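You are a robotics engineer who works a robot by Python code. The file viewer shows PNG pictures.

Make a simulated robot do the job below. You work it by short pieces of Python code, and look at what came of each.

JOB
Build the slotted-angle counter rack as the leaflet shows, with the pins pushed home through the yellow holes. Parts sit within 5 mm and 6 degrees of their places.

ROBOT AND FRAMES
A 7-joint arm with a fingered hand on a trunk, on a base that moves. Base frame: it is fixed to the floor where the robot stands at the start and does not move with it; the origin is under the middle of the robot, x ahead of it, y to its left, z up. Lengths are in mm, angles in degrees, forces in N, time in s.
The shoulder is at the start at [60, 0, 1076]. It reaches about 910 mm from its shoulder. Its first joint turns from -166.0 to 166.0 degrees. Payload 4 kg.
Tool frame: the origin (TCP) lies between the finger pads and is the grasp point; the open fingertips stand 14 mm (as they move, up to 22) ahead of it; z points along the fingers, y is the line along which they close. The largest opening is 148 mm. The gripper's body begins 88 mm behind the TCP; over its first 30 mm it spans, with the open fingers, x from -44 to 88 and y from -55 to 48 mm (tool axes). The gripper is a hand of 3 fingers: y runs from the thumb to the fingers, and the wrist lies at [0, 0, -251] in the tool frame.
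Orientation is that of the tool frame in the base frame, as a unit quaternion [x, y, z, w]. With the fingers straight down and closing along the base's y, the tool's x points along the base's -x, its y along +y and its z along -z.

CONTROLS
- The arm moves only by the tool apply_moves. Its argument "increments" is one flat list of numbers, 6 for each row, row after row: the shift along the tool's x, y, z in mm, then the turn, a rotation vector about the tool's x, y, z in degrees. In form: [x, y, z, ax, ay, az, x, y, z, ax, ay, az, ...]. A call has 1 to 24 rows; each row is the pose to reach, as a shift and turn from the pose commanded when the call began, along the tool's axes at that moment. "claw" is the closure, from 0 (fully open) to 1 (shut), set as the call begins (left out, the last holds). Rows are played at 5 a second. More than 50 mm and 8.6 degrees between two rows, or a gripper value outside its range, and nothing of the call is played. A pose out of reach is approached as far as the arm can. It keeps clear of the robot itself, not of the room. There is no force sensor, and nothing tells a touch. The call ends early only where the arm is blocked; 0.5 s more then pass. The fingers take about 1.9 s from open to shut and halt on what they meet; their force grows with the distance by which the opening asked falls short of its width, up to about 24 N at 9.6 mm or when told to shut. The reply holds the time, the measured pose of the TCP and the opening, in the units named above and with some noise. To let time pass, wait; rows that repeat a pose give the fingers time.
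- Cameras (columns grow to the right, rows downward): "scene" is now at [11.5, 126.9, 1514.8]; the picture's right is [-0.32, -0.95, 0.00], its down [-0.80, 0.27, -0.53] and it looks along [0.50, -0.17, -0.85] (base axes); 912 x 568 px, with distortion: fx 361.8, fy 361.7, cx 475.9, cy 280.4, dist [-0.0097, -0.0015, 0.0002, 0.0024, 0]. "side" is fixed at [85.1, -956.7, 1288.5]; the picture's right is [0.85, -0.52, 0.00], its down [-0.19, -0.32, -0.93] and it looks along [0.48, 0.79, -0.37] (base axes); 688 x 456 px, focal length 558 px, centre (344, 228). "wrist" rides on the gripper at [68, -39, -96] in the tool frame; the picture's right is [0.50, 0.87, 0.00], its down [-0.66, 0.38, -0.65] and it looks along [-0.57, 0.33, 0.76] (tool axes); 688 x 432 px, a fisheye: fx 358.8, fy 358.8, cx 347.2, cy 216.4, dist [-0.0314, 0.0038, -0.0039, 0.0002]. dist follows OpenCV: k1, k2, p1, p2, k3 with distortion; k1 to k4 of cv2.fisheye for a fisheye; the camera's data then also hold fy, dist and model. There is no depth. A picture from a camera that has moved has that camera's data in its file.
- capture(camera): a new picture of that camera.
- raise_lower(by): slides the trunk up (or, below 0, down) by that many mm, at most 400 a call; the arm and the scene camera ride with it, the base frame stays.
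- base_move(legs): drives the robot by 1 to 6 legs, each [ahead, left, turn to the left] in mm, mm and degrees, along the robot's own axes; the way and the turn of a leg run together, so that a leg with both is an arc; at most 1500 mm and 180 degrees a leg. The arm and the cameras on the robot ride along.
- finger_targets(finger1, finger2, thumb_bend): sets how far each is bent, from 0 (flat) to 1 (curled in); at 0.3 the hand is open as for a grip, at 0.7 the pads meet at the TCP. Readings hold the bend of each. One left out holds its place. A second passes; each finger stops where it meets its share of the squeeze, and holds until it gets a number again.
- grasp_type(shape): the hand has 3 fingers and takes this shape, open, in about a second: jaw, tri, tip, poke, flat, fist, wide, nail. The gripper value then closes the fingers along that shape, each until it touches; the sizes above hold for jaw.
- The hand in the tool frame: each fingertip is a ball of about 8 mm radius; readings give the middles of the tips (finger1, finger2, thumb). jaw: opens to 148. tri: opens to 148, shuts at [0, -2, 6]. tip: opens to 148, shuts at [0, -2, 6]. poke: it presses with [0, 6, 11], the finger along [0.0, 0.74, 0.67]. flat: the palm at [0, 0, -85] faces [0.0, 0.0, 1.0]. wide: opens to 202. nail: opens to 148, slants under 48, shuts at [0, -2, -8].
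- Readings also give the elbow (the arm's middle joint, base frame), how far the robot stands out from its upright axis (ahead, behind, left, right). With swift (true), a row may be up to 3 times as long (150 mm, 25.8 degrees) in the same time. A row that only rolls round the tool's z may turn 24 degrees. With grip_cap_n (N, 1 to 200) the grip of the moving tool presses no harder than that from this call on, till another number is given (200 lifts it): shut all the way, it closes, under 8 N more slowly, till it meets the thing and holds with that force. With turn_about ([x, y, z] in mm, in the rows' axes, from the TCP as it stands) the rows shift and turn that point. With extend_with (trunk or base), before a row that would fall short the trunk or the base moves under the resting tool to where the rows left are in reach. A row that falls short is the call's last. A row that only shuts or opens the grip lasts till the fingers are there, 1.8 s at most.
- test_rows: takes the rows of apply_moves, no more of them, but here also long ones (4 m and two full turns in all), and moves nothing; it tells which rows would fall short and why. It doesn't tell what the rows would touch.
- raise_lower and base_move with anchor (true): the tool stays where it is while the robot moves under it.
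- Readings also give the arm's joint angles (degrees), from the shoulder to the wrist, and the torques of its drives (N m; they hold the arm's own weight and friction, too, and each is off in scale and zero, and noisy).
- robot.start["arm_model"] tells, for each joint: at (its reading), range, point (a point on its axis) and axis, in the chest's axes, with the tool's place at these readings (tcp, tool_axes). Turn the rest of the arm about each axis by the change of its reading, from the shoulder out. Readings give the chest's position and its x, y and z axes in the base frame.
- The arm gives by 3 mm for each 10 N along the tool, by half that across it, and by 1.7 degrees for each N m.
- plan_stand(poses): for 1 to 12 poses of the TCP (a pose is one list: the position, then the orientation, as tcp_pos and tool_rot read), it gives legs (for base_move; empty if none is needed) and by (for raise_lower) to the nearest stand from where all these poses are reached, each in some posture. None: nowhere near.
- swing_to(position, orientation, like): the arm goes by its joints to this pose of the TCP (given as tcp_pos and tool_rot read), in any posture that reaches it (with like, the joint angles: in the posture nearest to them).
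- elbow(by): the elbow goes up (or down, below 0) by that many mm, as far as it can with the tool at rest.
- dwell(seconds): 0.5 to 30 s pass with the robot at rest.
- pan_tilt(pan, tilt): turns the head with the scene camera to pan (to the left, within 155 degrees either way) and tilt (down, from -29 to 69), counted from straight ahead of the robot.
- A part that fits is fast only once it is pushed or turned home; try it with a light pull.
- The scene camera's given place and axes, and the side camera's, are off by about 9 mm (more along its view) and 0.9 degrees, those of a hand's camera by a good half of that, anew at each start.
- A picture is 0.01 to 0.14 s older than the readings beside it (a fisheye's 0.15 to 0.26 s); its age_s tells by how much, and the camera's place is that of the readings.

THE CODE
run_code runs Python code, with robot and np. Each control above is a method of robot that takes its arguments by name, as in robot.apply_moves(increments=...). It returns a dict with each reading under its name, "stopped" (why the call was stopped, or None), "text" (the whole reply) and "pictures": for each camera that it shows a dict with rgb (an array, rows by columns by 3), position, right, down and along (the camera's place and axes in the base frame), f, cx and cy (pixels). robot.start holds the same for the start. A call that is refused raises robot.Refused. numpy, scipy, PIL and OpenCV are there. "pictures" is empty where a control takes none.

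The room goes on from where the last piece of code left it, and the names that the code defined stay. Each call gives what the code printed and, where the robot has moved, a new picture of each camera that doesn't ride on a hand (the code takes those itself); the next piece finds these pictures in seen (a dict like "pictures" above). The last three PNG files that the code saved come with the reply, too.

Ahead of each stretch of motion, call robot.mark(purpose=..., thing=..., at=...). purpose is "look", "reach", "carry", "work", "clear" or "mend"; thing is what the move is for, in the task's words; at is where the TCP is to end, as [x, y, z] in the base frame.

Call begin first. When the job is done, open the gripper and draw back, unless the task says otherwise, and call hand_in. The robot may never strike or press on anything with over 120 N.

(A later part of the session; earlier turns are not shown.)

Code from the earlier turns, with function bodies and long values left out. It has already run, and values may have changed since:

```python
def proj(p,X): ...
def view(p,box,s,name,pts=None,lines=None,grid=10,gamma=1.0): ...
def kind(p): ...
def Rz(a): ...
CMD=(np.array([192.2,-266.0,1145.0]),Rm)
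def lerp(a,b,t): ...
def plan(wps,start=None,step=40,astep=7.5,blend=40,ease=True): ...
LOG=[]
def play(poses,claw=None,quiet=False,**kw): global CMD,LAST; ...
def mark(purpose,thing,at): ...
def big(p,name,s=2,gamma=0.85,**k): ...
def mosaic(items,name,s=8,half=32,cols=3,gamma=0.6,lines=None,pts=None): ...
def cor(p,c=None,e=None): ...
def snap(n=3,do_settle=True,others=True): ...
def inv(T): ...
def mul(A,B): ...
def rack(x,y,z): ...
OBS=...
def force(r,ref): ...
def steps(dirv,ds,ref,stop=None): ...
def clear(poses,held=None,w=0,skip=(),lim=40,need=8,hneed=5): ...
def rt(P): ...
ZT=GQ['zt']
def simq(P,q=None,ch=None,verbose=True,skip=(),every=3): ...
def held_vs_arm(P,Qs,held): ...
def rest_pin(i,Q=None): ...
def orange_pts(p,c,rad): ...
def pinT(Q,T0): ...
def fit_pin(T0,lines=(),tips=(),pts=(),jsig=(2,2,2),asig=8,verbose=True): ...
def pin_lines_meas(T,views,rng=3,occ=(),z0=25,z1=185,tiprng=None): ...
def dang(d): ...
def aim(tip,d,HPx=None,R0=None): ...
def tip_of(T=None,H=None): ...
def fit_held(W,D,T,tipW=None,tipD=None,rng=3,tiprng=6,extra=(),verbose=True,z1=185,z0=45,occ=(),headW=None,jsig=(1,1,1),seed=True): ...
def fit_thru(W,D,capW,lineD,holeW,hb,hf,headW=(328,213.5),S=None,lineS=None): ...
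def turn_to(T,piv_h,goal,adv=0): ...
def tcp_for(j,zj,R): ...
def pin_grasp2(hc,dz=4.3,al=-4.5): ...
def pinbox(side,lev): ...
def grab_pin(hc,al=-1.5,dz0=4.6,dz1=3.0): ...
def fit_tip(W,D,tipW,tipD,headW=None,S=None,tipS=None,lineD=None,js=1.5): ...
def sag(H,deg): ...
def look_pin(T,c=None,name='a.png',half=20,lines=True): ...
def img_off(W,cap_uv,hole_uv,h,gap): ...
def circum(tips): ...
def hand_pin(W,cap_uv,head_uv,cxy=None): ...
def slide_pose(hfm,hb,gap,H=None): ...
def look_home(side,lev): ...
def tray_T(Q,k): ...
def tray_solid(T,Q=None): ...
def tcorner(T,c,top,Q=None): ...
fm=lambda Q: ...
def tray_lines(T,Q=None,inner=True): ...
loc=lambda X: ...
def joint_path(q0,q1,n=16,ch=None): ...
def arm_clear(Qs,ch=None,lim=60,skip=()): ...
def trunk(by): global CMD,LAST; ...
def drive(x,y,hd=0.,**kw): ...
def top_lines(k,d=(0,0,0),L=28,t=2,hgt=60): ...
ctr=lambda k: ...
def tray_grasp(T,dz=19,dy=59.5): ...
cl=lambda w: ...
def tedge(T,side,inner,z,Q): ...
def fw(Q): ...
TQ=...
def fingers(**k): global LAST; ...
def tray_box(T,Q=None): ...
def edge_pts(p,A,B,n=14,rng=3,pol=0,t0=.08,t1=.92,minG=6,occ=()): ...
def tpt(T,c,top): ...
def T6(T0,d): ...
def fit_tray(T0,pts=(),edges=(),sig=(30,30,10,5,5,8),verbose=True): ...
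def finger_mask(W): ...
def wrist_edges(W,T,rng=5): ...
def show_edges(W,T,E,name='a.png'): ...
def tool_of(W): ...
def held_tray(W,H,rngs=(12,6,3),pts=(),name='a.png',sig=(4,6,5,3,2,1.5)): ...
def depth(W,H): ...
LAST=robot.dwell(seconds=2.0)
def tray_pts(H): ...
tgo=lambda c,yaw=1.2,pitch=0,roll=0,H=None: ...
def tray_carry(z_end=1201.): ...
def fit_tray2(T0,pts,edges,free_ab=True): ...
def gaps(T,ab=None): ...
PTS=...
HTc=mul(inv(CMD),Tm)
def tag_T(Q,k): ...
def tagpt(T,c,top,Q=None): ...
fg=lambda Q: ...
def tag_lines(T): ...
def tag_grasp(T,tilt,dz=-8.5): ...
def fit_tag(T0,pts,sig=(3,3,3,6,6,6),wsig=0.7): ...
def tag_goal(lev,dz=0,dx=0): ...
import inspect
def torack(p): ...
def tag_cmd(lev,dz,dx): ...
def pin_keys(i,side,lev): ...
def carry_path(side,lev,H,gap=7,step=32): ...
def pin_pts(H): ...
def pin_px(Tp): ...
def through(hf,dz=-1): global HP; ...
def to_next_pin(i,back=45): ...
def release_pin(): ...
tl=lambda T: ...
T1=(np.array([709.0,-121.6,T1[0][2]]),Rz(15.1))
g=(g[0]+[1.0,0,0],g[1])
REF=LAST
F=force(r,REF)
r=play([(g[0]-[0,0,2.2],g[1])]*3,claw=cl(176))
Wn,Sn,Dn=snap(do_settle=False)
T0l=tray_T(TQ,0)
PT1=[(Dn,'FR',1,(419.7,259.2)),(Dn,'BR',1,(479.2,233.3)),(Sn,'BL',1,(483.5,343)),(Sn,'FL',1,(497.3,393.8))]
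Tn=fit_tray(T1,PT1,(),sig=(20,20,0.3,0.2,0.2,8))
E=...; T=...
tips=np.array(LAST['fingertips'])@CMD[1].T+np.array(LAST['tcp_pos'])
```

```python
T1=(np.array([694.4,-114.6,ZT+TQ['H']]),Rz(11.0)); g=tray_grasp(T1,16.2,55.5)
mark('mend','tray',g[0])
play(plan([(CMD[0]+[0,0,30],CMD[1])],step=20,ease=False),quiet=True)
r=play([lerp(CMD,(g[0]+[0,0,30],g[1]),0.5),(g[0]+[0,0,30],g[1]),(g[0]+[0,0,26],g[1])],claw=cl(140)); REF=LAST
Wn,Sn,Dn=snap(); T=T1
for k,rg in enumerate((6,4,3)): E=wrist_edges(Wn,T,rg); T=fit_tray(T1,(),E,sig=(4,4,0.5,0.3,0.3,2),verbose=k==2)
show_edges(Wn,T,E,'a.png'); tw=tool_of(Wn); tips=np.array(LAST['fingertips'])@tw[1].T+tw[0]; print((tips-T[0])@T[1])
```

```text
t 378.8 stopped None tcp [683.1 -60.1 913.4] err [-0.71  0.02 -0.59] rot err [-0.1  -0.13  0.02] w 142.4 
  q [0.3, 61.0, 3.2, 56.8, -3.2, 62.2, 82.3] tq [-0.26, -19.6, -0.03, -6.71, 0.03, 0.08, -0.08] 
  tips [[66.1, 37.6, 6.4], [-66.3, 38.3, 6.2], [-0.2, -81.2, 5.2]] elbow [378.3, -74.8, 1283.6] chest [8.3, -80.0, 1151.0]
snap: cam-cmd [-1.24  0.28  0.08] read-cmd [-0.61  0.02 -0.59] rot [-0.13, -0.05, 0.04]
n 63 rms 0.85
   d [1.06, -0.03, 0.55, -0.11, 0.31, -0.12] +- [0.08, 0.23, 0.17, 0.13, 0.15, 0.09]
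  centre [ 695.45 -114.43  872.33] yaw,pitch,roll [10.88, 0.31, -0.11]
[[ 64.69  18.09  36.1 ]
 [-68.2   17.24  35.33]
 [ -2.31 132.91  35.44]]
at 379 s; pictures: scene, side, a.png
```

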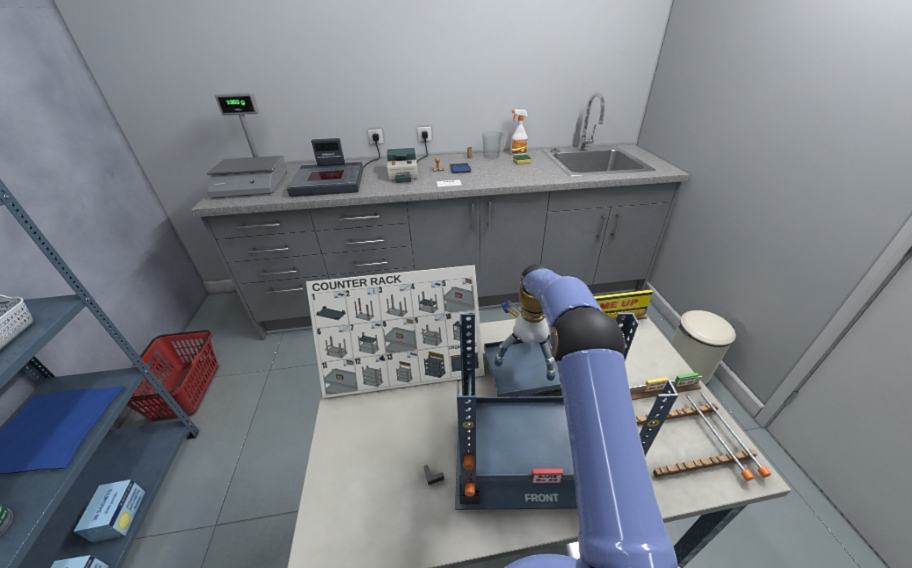

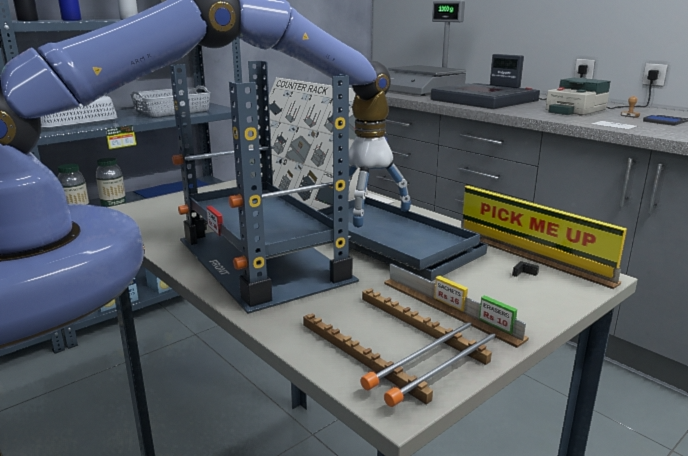

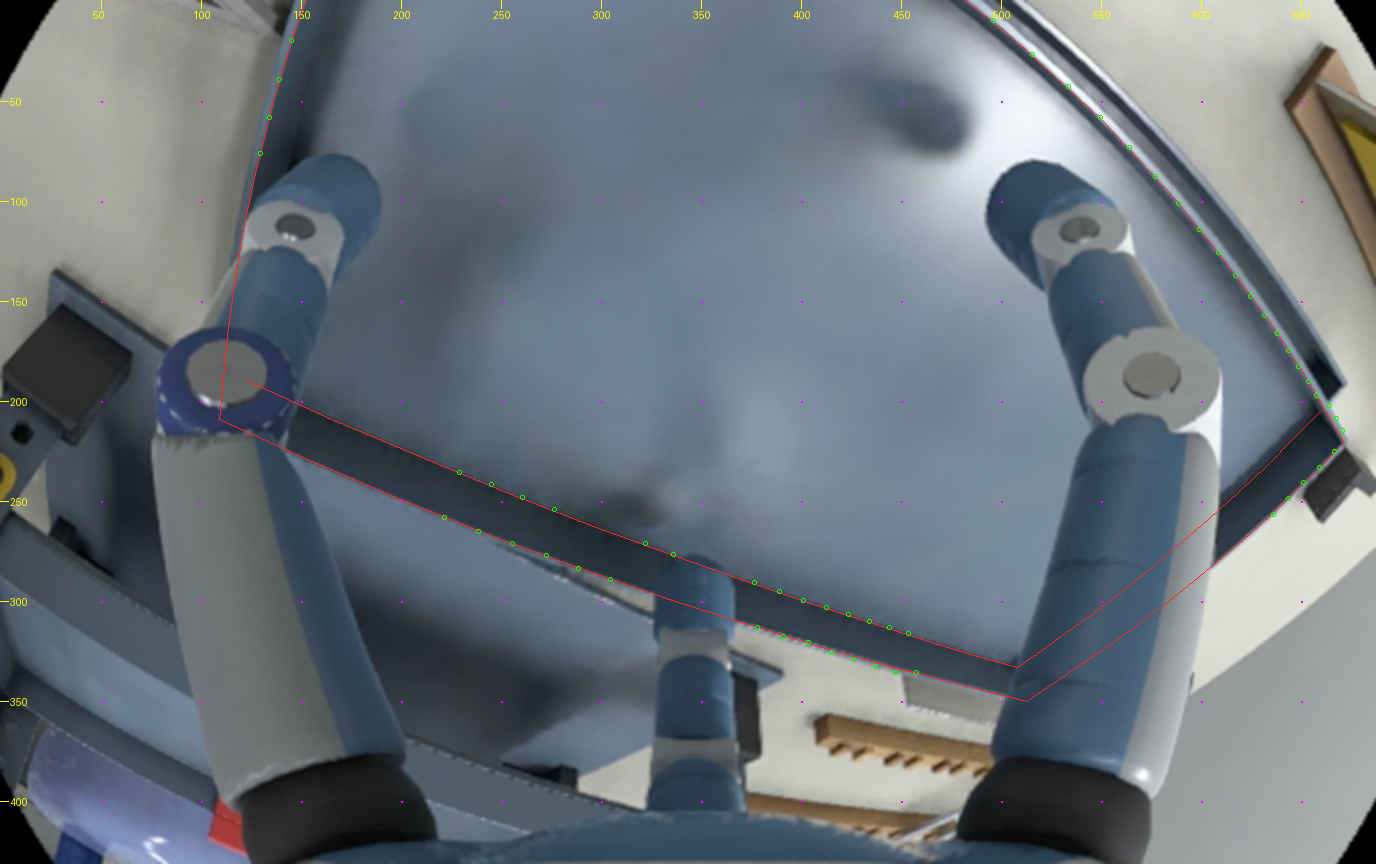

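```python
g=(g[0]+[0.7,0.2,0],g[1]); REF=LAST
r=play(plan([(g[0]+[0,0,4.5],g[1])],step=14),quiet=True); F=force(r,REF); print(np.array(r['tcp_pos'])-CMD[0],F,r['fingertips'])
assert F[2]<5
r=play([(g[0]+[0,0,1.5],g[1]),g],claw=cl(153),quiet=True); F=force(r,REF); print(np.array(r['tcp_pos'])-CMD[0],F,r['fingertips'])
assert F[2]<12
r=play([(g[0]-[0,0,2.4],g[1])]*3,claw=cl(176)); print(force(r,REF))
Wn,Sn,Dn=snap(do_settle=False); H1=mul(inv(CMD),T1); T,H1=held_tray(Wn,H1,rngs=(8,4,3))
```

```text
[-0.31  1.82 -1.49] [-0.24  0.04 -0.35] [[67.7, 39.2, 5.6], [-67.6, 38.9, 5.8], [0.4, -78.4, 6.1]]
[-0.21  0.32 -0.79] [0.21 0.21 1.83] [[73.4, 43.2, 5.6], [-73.1, 42.1, 5.2], [-0.6, -84.5, 5.1]]
t 383.1 stopped None tcp [684.5 -57.4 884.9] err [-0.01  2.52 -0.69] rot err [ 0.01 -0.11  0.02] w 165.7 
  q [0.2, 63.9, 3.0, 56.1, -3.0, 60.0, 82.3] tq [-0.03, -18.48, -0.84, -5.75, -0.15, -0.22, -0.03] 
  tips [[74.7, 47.6, 1.5], [-74.9, 46.0, 2.5], [0.9, -89.6, 0.0]] elbow [385.3, -71.7, 1265.6] chest [8.1, -79.9, 1151.0]
[-0.98  0.75  3.05]
snap: cam-cmd [-0.31  0.8   0.99] read-cmd [-0.01  2.52 -0.69] rot [-0.07, -0.08, 0.13]
n 49 rms 0.62
   d [0.0, -0.03, -0.0, 0.01, -0.01, -0.0] +- [0.08, 0.34, 0.2, 0.14, 0.18, 0.08]
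  centre [ 695.62 -113.24  872.67] yaw,pitch,roll [11.02, 0.36, -0.28]
  in hand [ 0.56 55.28 13.05] [-0.06, 0.41, -0.22]
at 383 s; pictures: scene, side, a.png
```

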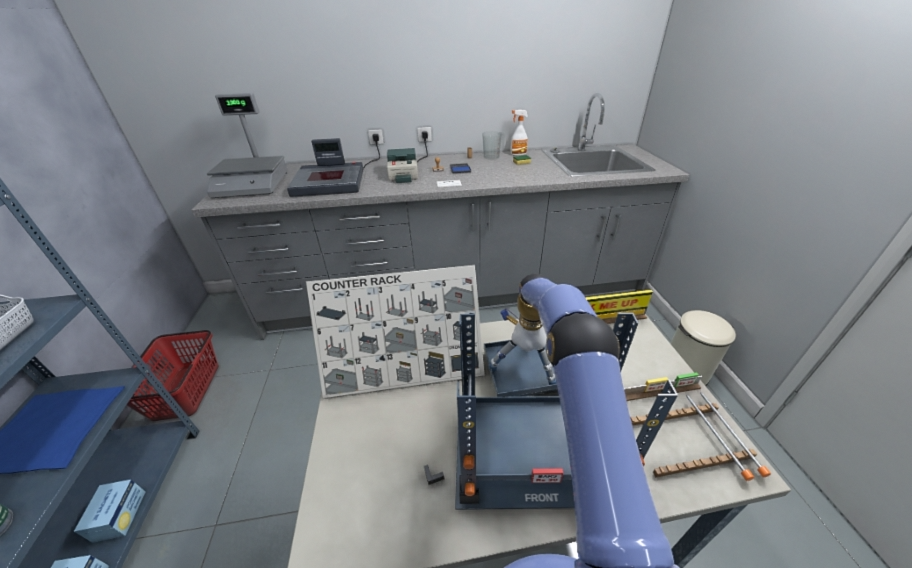

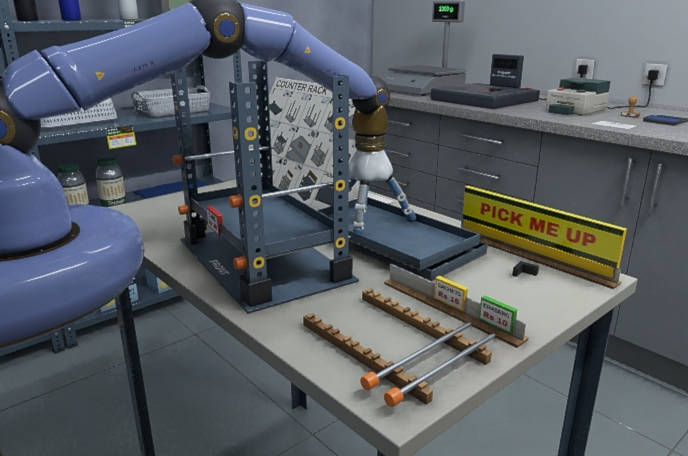

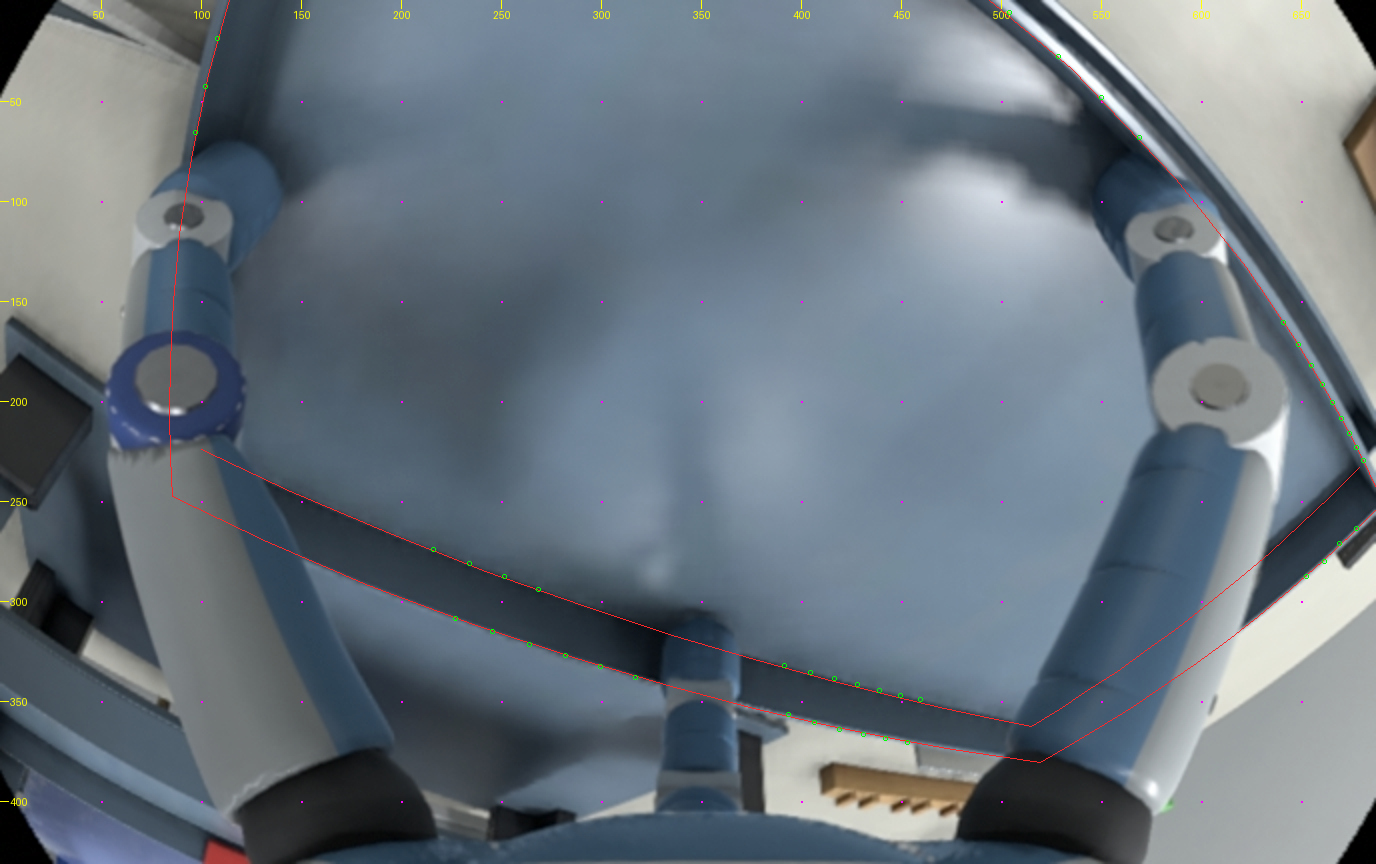

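```python
mark('carry','tray',[446.7,-7.1,1215])
p0,R0=CMD; r=play(plan([(p0+[0,-6,22],R0,10),(p0+[-2,-12,50],R0)],step=11)); print(force(r,REF))
Wn,Sn,Dn=snap(); T,H1=held_tray(Wn,HTc); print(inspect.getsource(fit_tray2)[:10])
view(cor(Dn),(300,150,500,300),6,'c.png',lines=tl(T),gamma=0.7)
```

```text
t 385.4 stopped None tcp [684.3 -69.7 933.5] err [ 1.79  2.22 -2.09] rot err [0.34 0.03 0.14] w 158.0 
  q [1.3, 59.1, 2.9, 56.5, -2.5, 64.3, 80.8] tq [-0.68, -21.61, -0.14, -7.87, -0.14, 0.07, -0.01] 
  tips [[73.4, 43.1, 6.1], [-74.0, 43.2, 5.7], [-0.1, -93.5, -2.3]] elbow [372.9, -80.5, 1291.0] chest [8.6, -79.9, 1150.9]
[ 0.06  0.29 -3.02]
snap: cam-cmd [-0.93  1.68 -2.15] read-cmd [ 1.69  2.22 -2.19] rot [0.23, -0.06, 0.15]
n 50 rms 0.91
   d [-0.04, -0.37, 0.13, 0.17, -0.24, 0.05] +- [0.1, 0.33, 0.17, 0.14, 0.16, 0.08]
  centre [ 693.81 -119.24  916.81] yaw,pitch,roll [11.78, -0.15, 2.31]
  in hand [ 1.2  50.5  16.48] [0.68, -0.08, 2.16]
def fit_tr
at 386 s; pictures: scene, side, a.png, c.png
```

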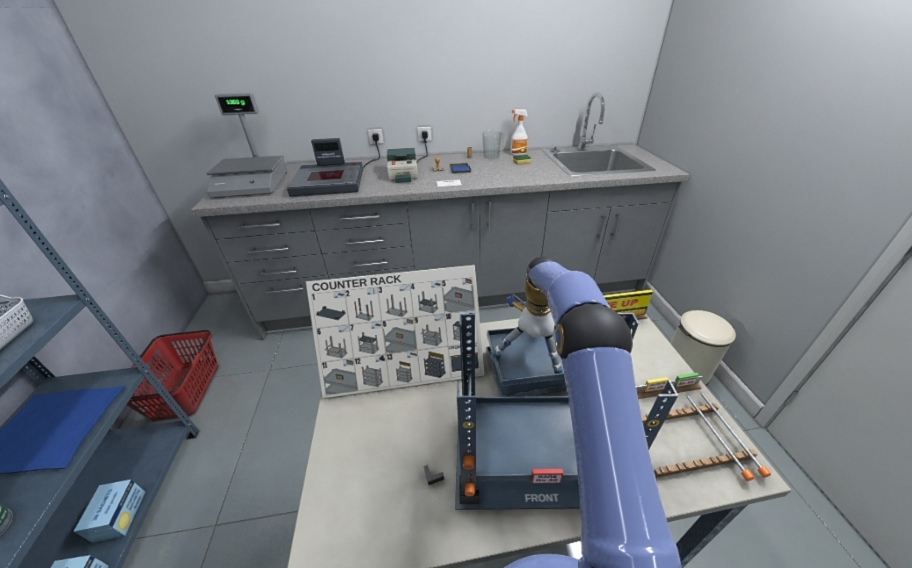

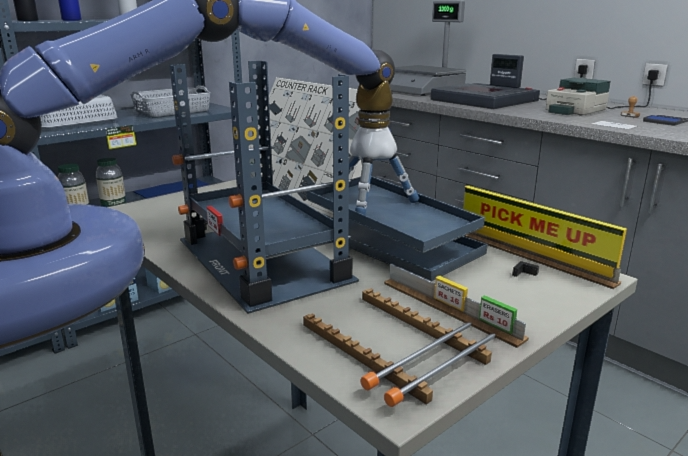

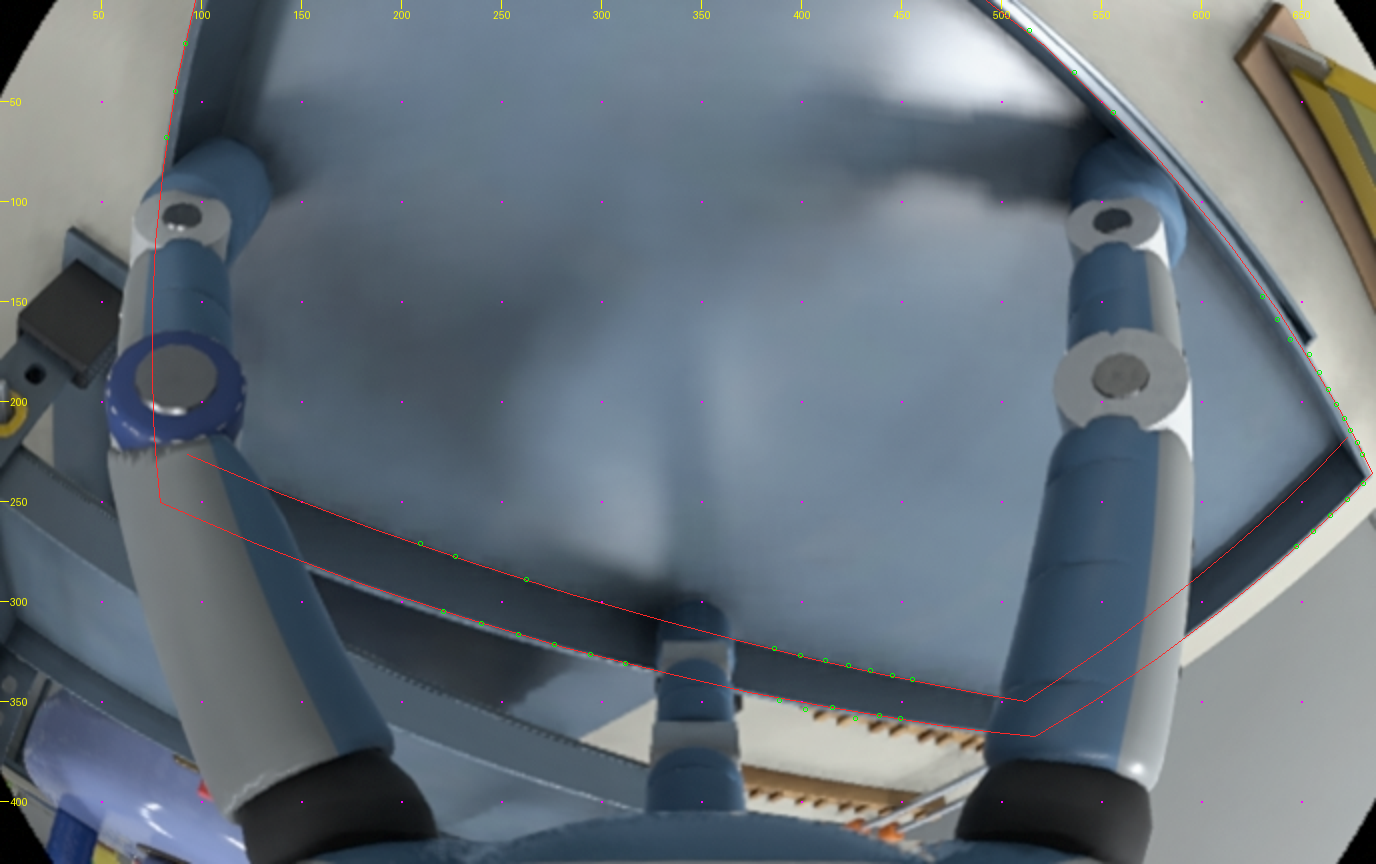

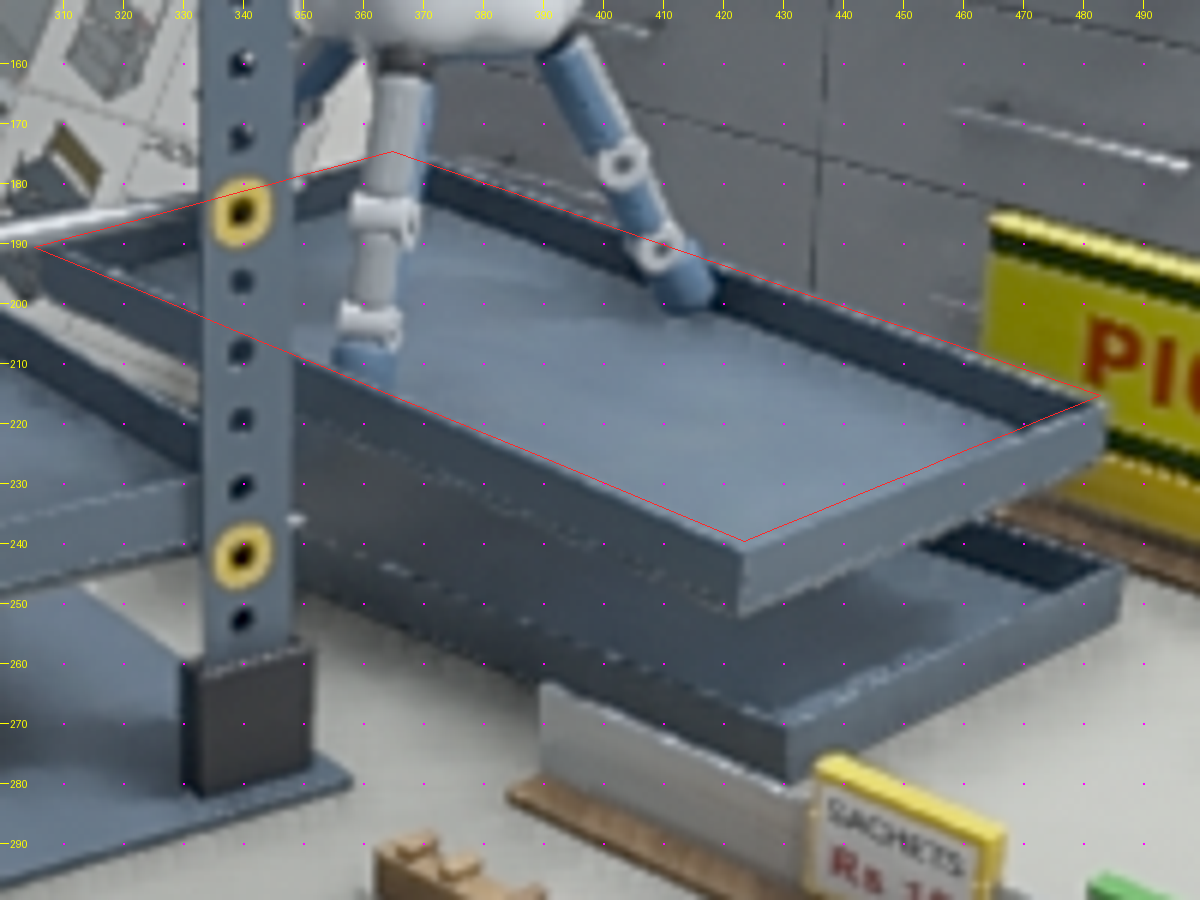

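```python
HT_old=HTc; HTc=lerp(H1,HT_old,0.6); OBS['trays']=(np.array([710.1,-120.5,ZT+10.8]),Rz(12.85),np.array([86,156.5,10.9]))
P=tray_carry(1205.)
for Hx in (H1,HT_old): clear(P,held=tray_pts(Hx),w=158,need=8,hneed=-3)
Qs=simq(P,every=5); arm_clear(Qs); held_vs_arm(P,Qs,tray_pts(HTc)); rt(P)
```

```text
23 rows; clearances {('leaflet', 'held'): (21, 0.0), ('tags', 'held'): (33, 0.0), ('pin1R', 'held'): (32, 4.5), ('postBR', 'held'): (17, 22.0), ('postBL', 'held'): (9, 22.0), ('postBL', 'hand'): (20, 18.0, 15), ('postFL', 'held'): (9, 22.0), ('postFR', 'held'): (16, 22.0)}
23 rows; clearances {('leaflet', 'held'): (19, 0.0), ('tags', 'held'): (22, 0.0), ('pin1R', 'held'): (28, 5.0), ('postBR', 'held'): (6, 22.0), ('postBL', 'held'): (12, 22.0), ('postBL', 'hand'): (20, 18.0, 15), ('postFL', 'held'): (12, 22.0), ('postFR', 'held'): (7, 22.0)}
0 [ 1 57  2 58 -3 65 82] err 0.0 elbow [ 372.  -79. 1302.]
5 [-2 45  0 60 -3 73 91] err 0.0 elbow [ 334.  -66. 1361.]
10 [-5 40  0 50 -3 88 95] err 0.0 elbow [ 310.  -56. 1387.]
15 [-8 27  0 60 -3 91 98] err 0.0 elbow [ 252.  -50. 1434.]
20 [-11   6   1  90  -4  84 103] err 0.0 elbow [ 141.  -64. 1481.]
22 [-11   4   2  95  -4  82 103] err 0.0 elbow [ 129.  -66. 1484.]
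forearm clearance {} max q4 95
arm clearance {}
held vs arm (185, 13)
every row is in reach
at 388 s; pictures: scene, side
```

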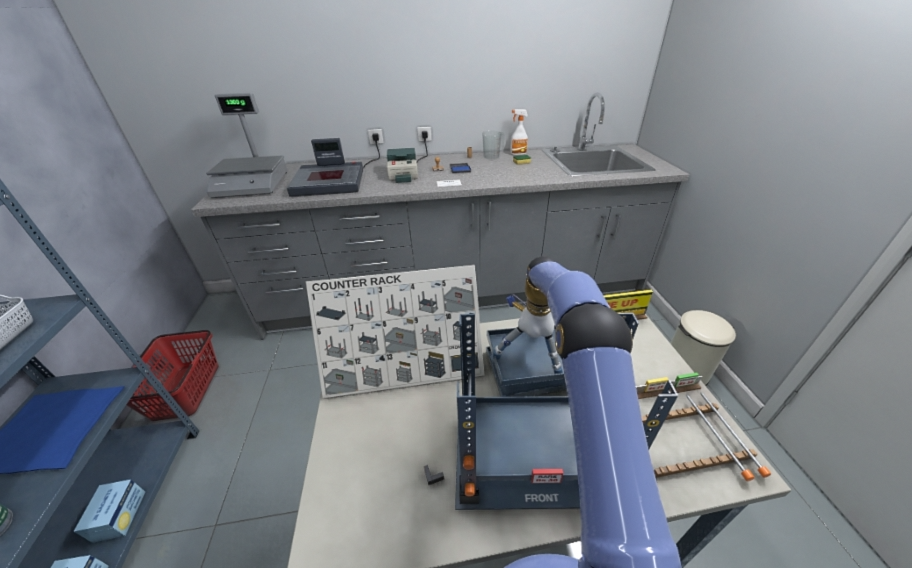

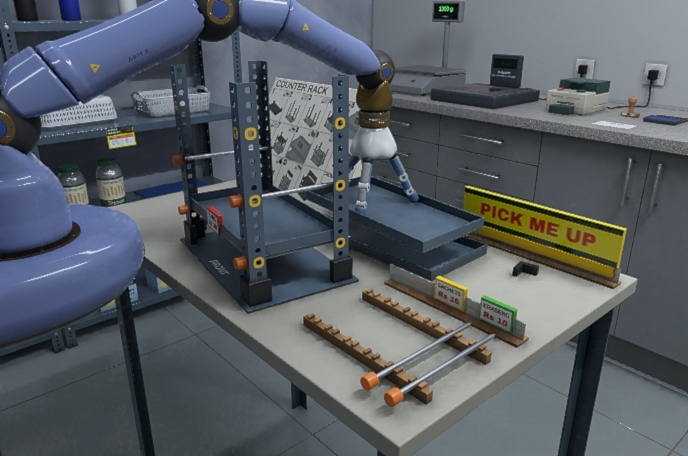

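```python
mark('carry','tray',P[-1][0]); r=play(P)
Wn,Sn,Dn=snap(); T,H1=held_tray(Wn,HTc,name='c.png'); E=wrist_edges(Wn,T,3)
L=sum([top_lines(k) for k in('FL','FR','BL','BR')],[])
tl2=lambda T:tl(T)+[(tpt(T,c,1),tpt(T,c,0)) for c in('FL','FR','BL','BR')]
mosaic([(cor(p),tpt(T,k,0)) for p in(Dn,Sn) for k in('FL','FR','BL','BR')],'a.png',s=9,half=20,cols=4,gamma=0.7)
mosaic([(cor(p),tpt(T,k,0)) for p in(Dn,Sn) for k in('FL','FR','BL','BR')],'b.png',s=9,half=20,cols=4,gamma=0.7,lines=L+tl2(T))
for p in(Dn,Sn): print({k:(proj(cor(p),tpt(T,k,1))[0].round(1).tolist(),proj(cor(p),tpt(T,k,0))[0].round(1).tolist()) for k in('FL','FR','BL','BR')})
gaps(T)
```

```text
t 393.4 stopped None tcp [ 446.5   -4.2 1218.1] err [ 0.66  2.09 -2.35] rot err [ 0.18 -0.34  0.33] w 157.8 
  q [-13.4, 4.2, -0.8, 95.0, -3.4, 81.2, 102.9] tq [-0.13, -9.25, -0.57, -8.21, -0.23, 0.09, -0.08] 
  tips [[73.4, 43.1, 6.1], [-74.0, 43.2, 5.7], [-0.4, -93.9, -2.3]] elbow [125.3, -66.2, 1482.7] chest [8.3, -79.9, 1150.9]
snap: cam-cmd [-2.24  1.66 -3.08] read-cmd [ 0.86  2.09 -2.35] rot [0.3, -0.17, 0.27]
n 44 rms 0.39
   d [-0.05, -0.05, 0.04, -0.01, -0.05, 0.03] +- [0.08, 0.33, 0.2, 0.14, 0.16, 0.07]
  centre [ 446.55  -58.78 1203.71] yaw,pitch,roll [0.92, -0.79, 0.81]
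  in hand [ 0.46 53.41 17.34] [-0.01, -0.47, 4.33]
{'FL': ([170.8, 47.4], [172.1, 58.4]), 'FR': ([237.0, 63.8], [238.1, 78.1]), 'BL': ([259.5, 43.1], [260.1, 53.3]), 'BR': ([345.2, 56.5], [345.2, 69.5])}
{'FL': ([460.1, 380.3], [460.2, 388.5]), 'FR': ([680.3, 381.1], [675.7, 389.2]), 'BL': ([462.6, 301.0], [462.7, 308.9]), 'BR': ([636.7, 302.3], [633.8, 310.1])}
centre in rack [ 0.25 -2.65  7.57] yaw,pitch,roll [-0.28, -0.79, 0.81]
  FL gap x 2.2 gap y 3.1 height 11.4
  FR gap x 0.7 gap y -1.5 height 7.0
  BR gap x 1.7 gap y -2.3 height 9.3
  BL gap x 0.3 gap y 3.9 height 13.8
at 394 s; pictures: scene, side, c.png, a.png, b.png
```

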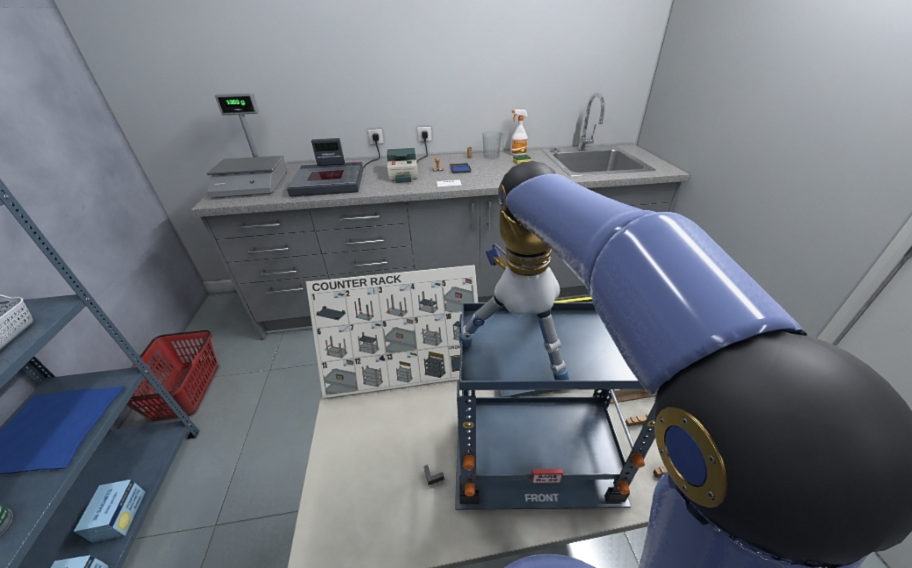

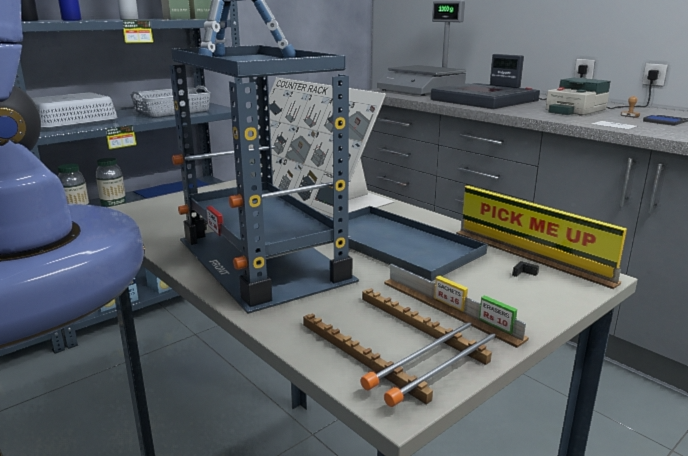

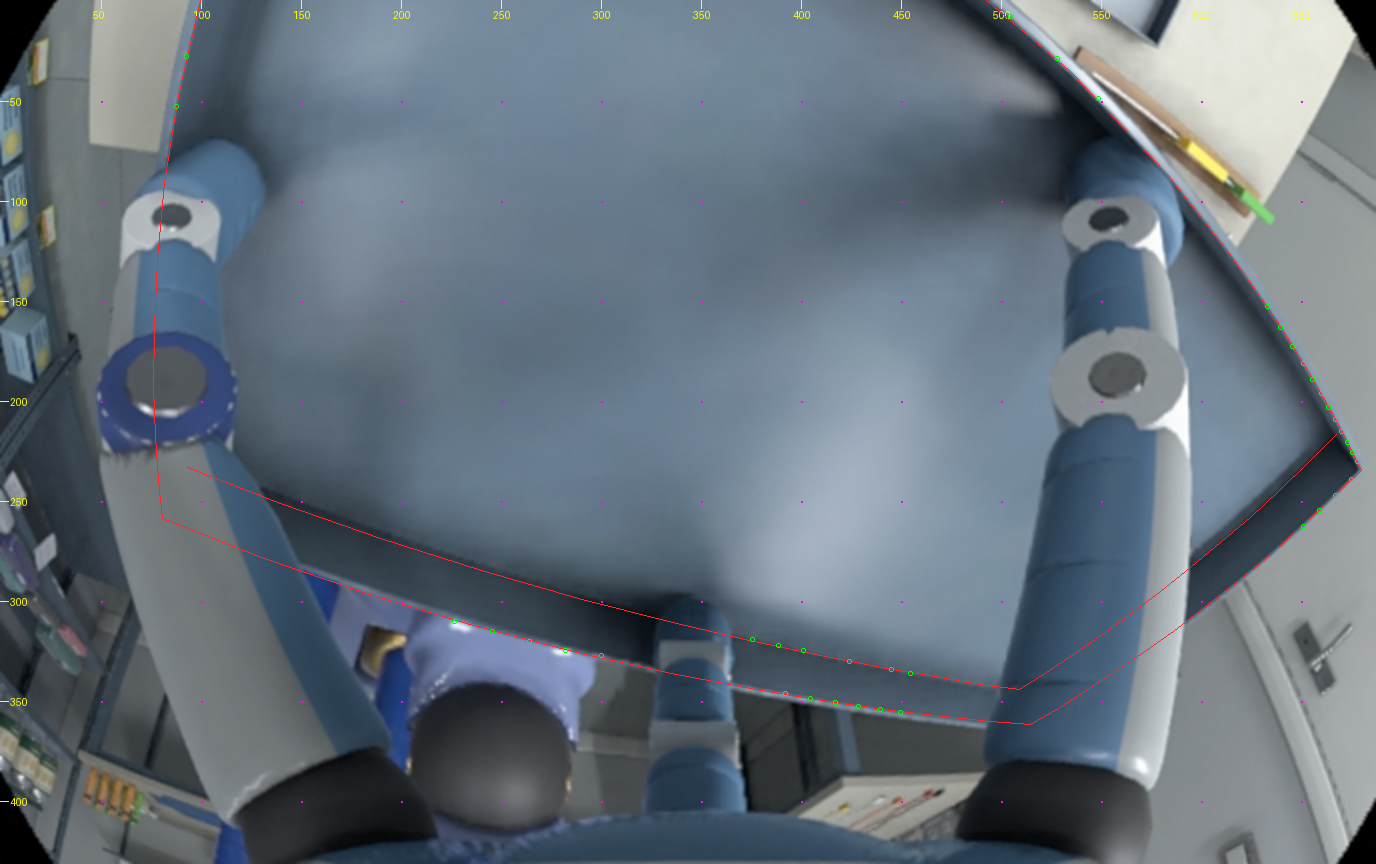

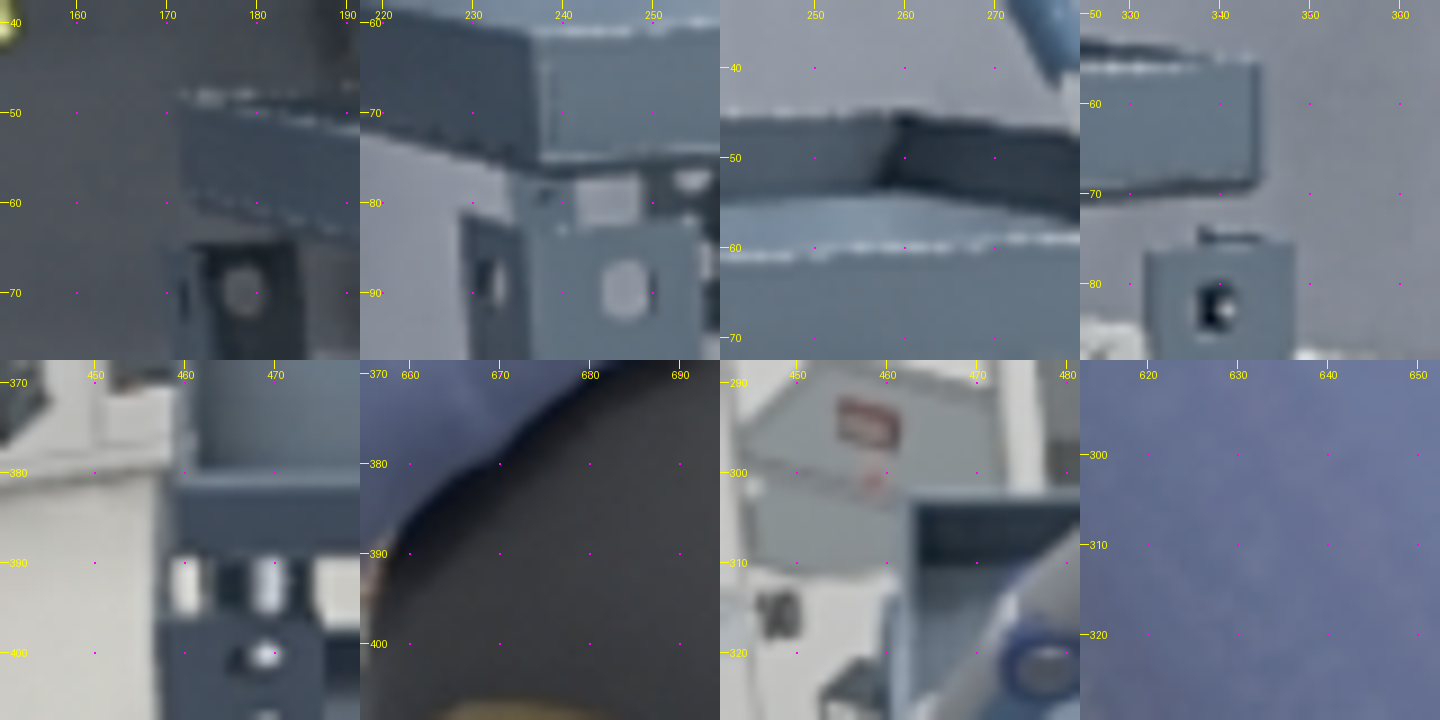

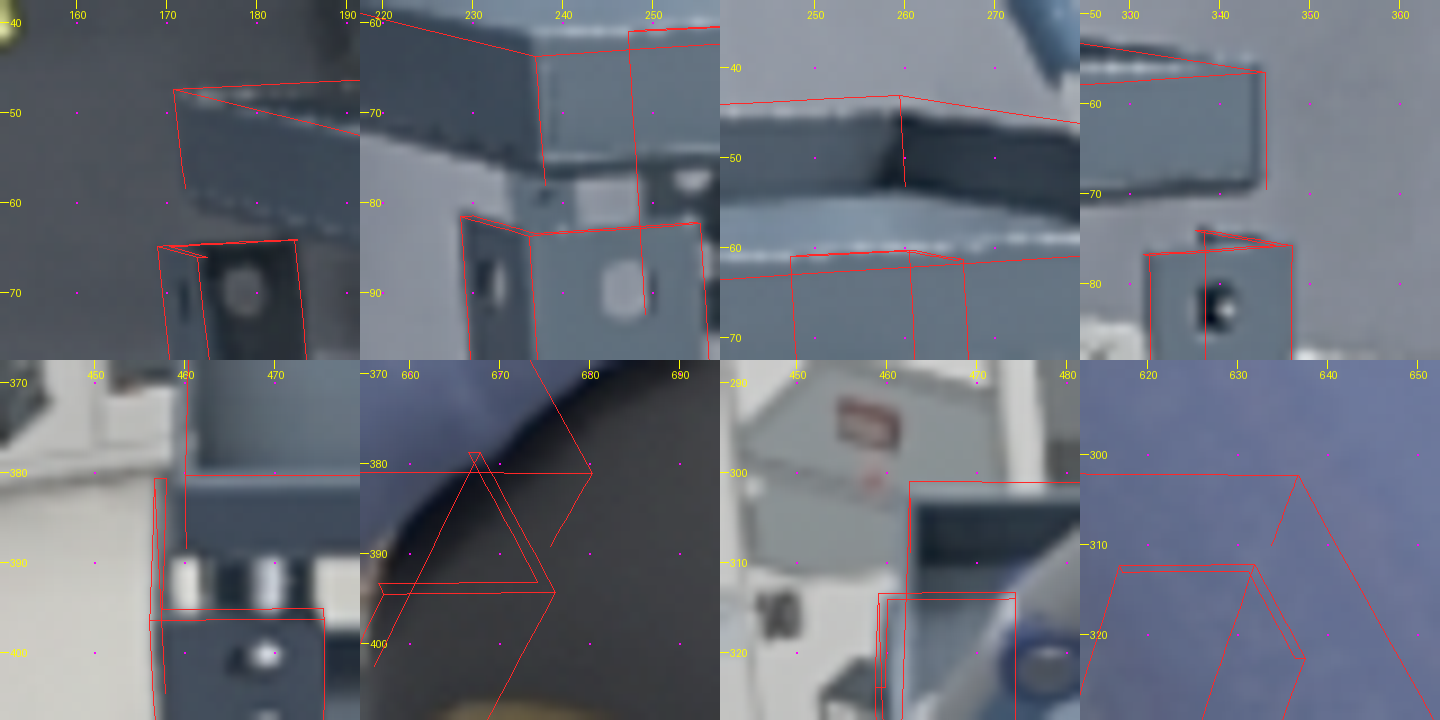

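```python
print([(kind(p[0]),)+tuple(p[1:]) for p in PTS])
PTS=[(Dn,'FL',1,(171.0,47.8)),(Dn,'FL',0,(172.2,59.0)),(Dn,'FR',1,(236.4,61.0)),(Dn,'FR',0,(237.6,75.0)),(Dn,'BL',1,(259.0,44.6)),(Dn,'BR',1,(344.6,55.2)),(Dn,'BR',0,(344.7,68.3)),(Sn,'FL',1,(458.8,381.0)),(Sn,'BL',1,(461.3,301.3))]
T2,ab=fit_tray2(T,PTS,E); gaps(T2,ab); print(ab)
T3,_=fit_tray2(T,PTS,[],free_ab=False); gaps(T3)
mosaic([(cor(p),tpt(T,k,0)) for p in(Dn,Sn) for k in('FL','FR','BL','BR')],'b.png',s=9,half=20,cols=4,gamma=0.7,lines=L+tl2(T2))
```

```text
[('side', 'FL', 1, (170.3, 47.0)), ('side', 'FL', 0, (171.8, 58.3)), ('side', 'BL', 1, (259.5, 43.4)), ('side', 'FR', 1, (235.5, 65.3)), ('side', 'FR', 0, (235.8, 79.0)), ('side', 'BR', 1, (343.9, 58.2)), ('side', 'BR', 0, (343.6, 71.7)), ('scene', 'BL', 1, (460.8, 305.8)), ('scene', 'FL', 1, (458.3, 388.0))]
n 70 rms 0.67
   d [0.01, 1.34, 0.46, -0.75, 0.49, -0.03] +- [0.32, 0.53, 0.22, 0.08, 0.13, 0.09]
   e [-0.7, 0.05, -0.64, -0.17, 0.14, 0.13] +- [0.44, 0.5, 0.35, 0.11, 0.08, 0.12]
   ab [85.64, 156.28] +- [0.19, 0.43]
  res [-0.2, 0.1, -0.2, -0.2, 0.1, 0.1, -0.0, 0.5, 0.3, -0.3, -0.0, 0.0, -0.1, -0.1, 0.1, -0.6, 0.4, 0.7]
centre in rack [ 0.26 -1.31  8.05] yaw,pitch,roll [-0.31, -0.3, 0.06]
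  FL gap x 2.4 gap y 1.6 height 10.6
  FR gap x 0.8 gap y -0.1 height 10.2
  BR gap x 2.0 gap y -1.0 height 11.2
  BL gap x 0.3 gap y 2.5 height 11.5
[ 85.64 156.28]
n 30 rms 0.53
   d [0.18, 1.73, 0.38, -0.84, 0.56, 0.02] +- [0.28, 0.4, 0.22, 0.08, 0.14, 0.08]
   e [0.0, 0.0, 0.0, 0.0, 0.0, 0.0] +- [0.7, 0.7, 0.7, 0.15, 0.15, 0.15]
  res [-0.3, 0.2, -0.3, -0.1, 0.1, -0.1, -0.0, 0.3, 0.3, -0.1, 0.1, -0.1, -0.0, -0.2, -0.2, -0.4, 0.2, 0.7]
centre in rack [ 0.43 -0.93  7.97] yaw,pitch,roll [-0.26, -0.23, -0.03]
  FL gap x 2.3 gap y 1.3 height 10.3
  FR gap x 0.9 gap y 0.2 height 10.5
  BR gap x 1.5 gap y -0.5 height 11.2
  BL gap x 0.1 gap y 2.1 height 11.0
at 394 s; pictures: b.png
```

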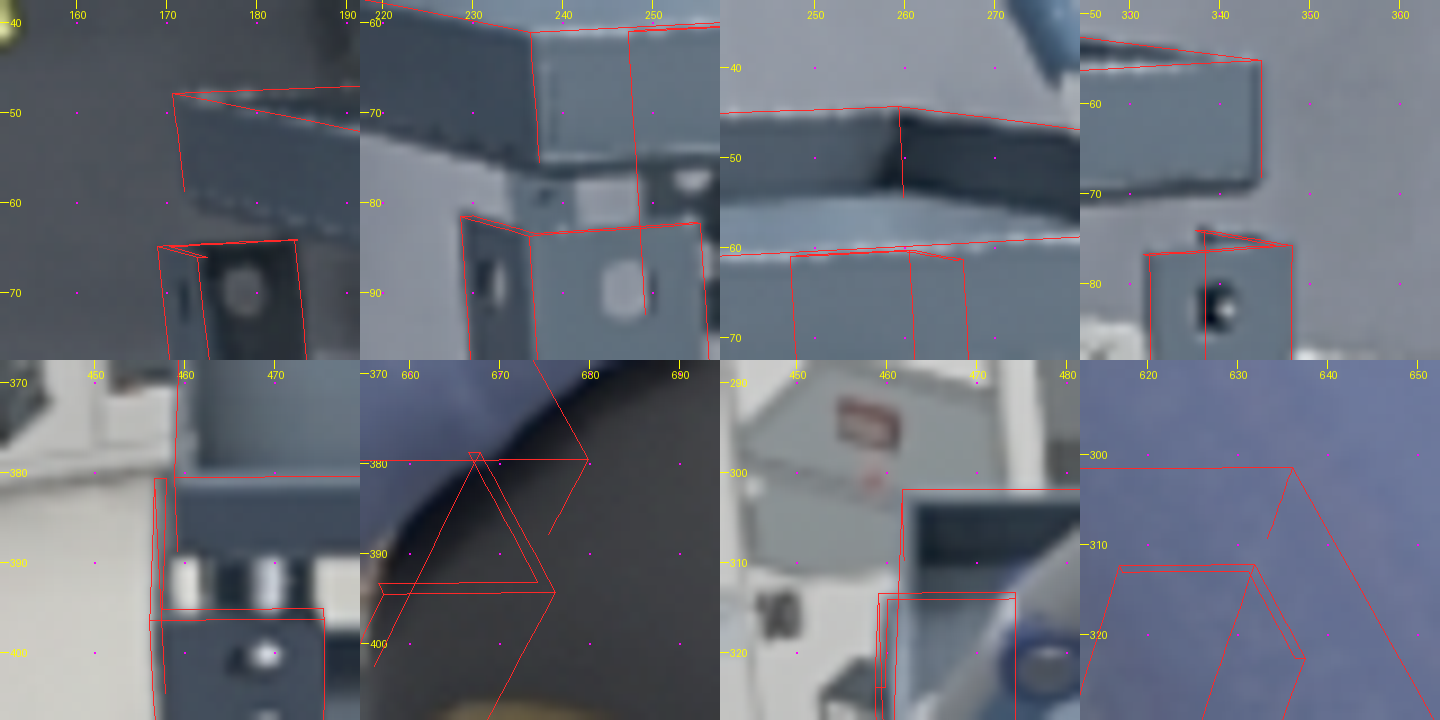

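```python
Tm_=lerp(T2,T3,0.5); HTc=mul(inv(CMD),Tm_); ce=rack(0,0,0)
G=tgo([ce[0],ce[1],1199.]); print(G[0]-CMD[0]); r=play([G,G],quiet=True); REF=LAST; print(np.array(r['tcp_pos'])-CMD[0])
F=steps([0,0,-1],[4,8,14,22],REF,stop=3)
Wn,Sn,Dn=snap(do_settle=False); T=mul(CMD,HTc)
mosaic([(cor(p),tpt(T,k,0)) for p in(Dn,Sn) for k in('FL','FR','BL','BR')],'b.png',s=9,half=20,cols=4,gamma=0.7,lines=L+tl2(T))
```

```text
[-0.54  1.11 -5.17]
[ 0.8   0.98 -2.58]
cmd 4.0 moved 6.2 F [-0.22  0.   -0.19] t 397.9
cmd 8.0 moved 10.6 F [-0.47  0.1   0.17] t 398.6
cmd 14.0 moved 17.5 F [-0.06  0.11  0.1 ] t 399.3
cmd 22.0 moved 22.7 F [ 0.08  0.03 -0.57] t 400.0
snap: cam-cmd [-0.53  0.67 -1.95] read-cmd [ 1.4   1.38 -0.68] rot [0.15, 0.01, -0.02]
at 400 s; pictures: scene, side, b.png
```

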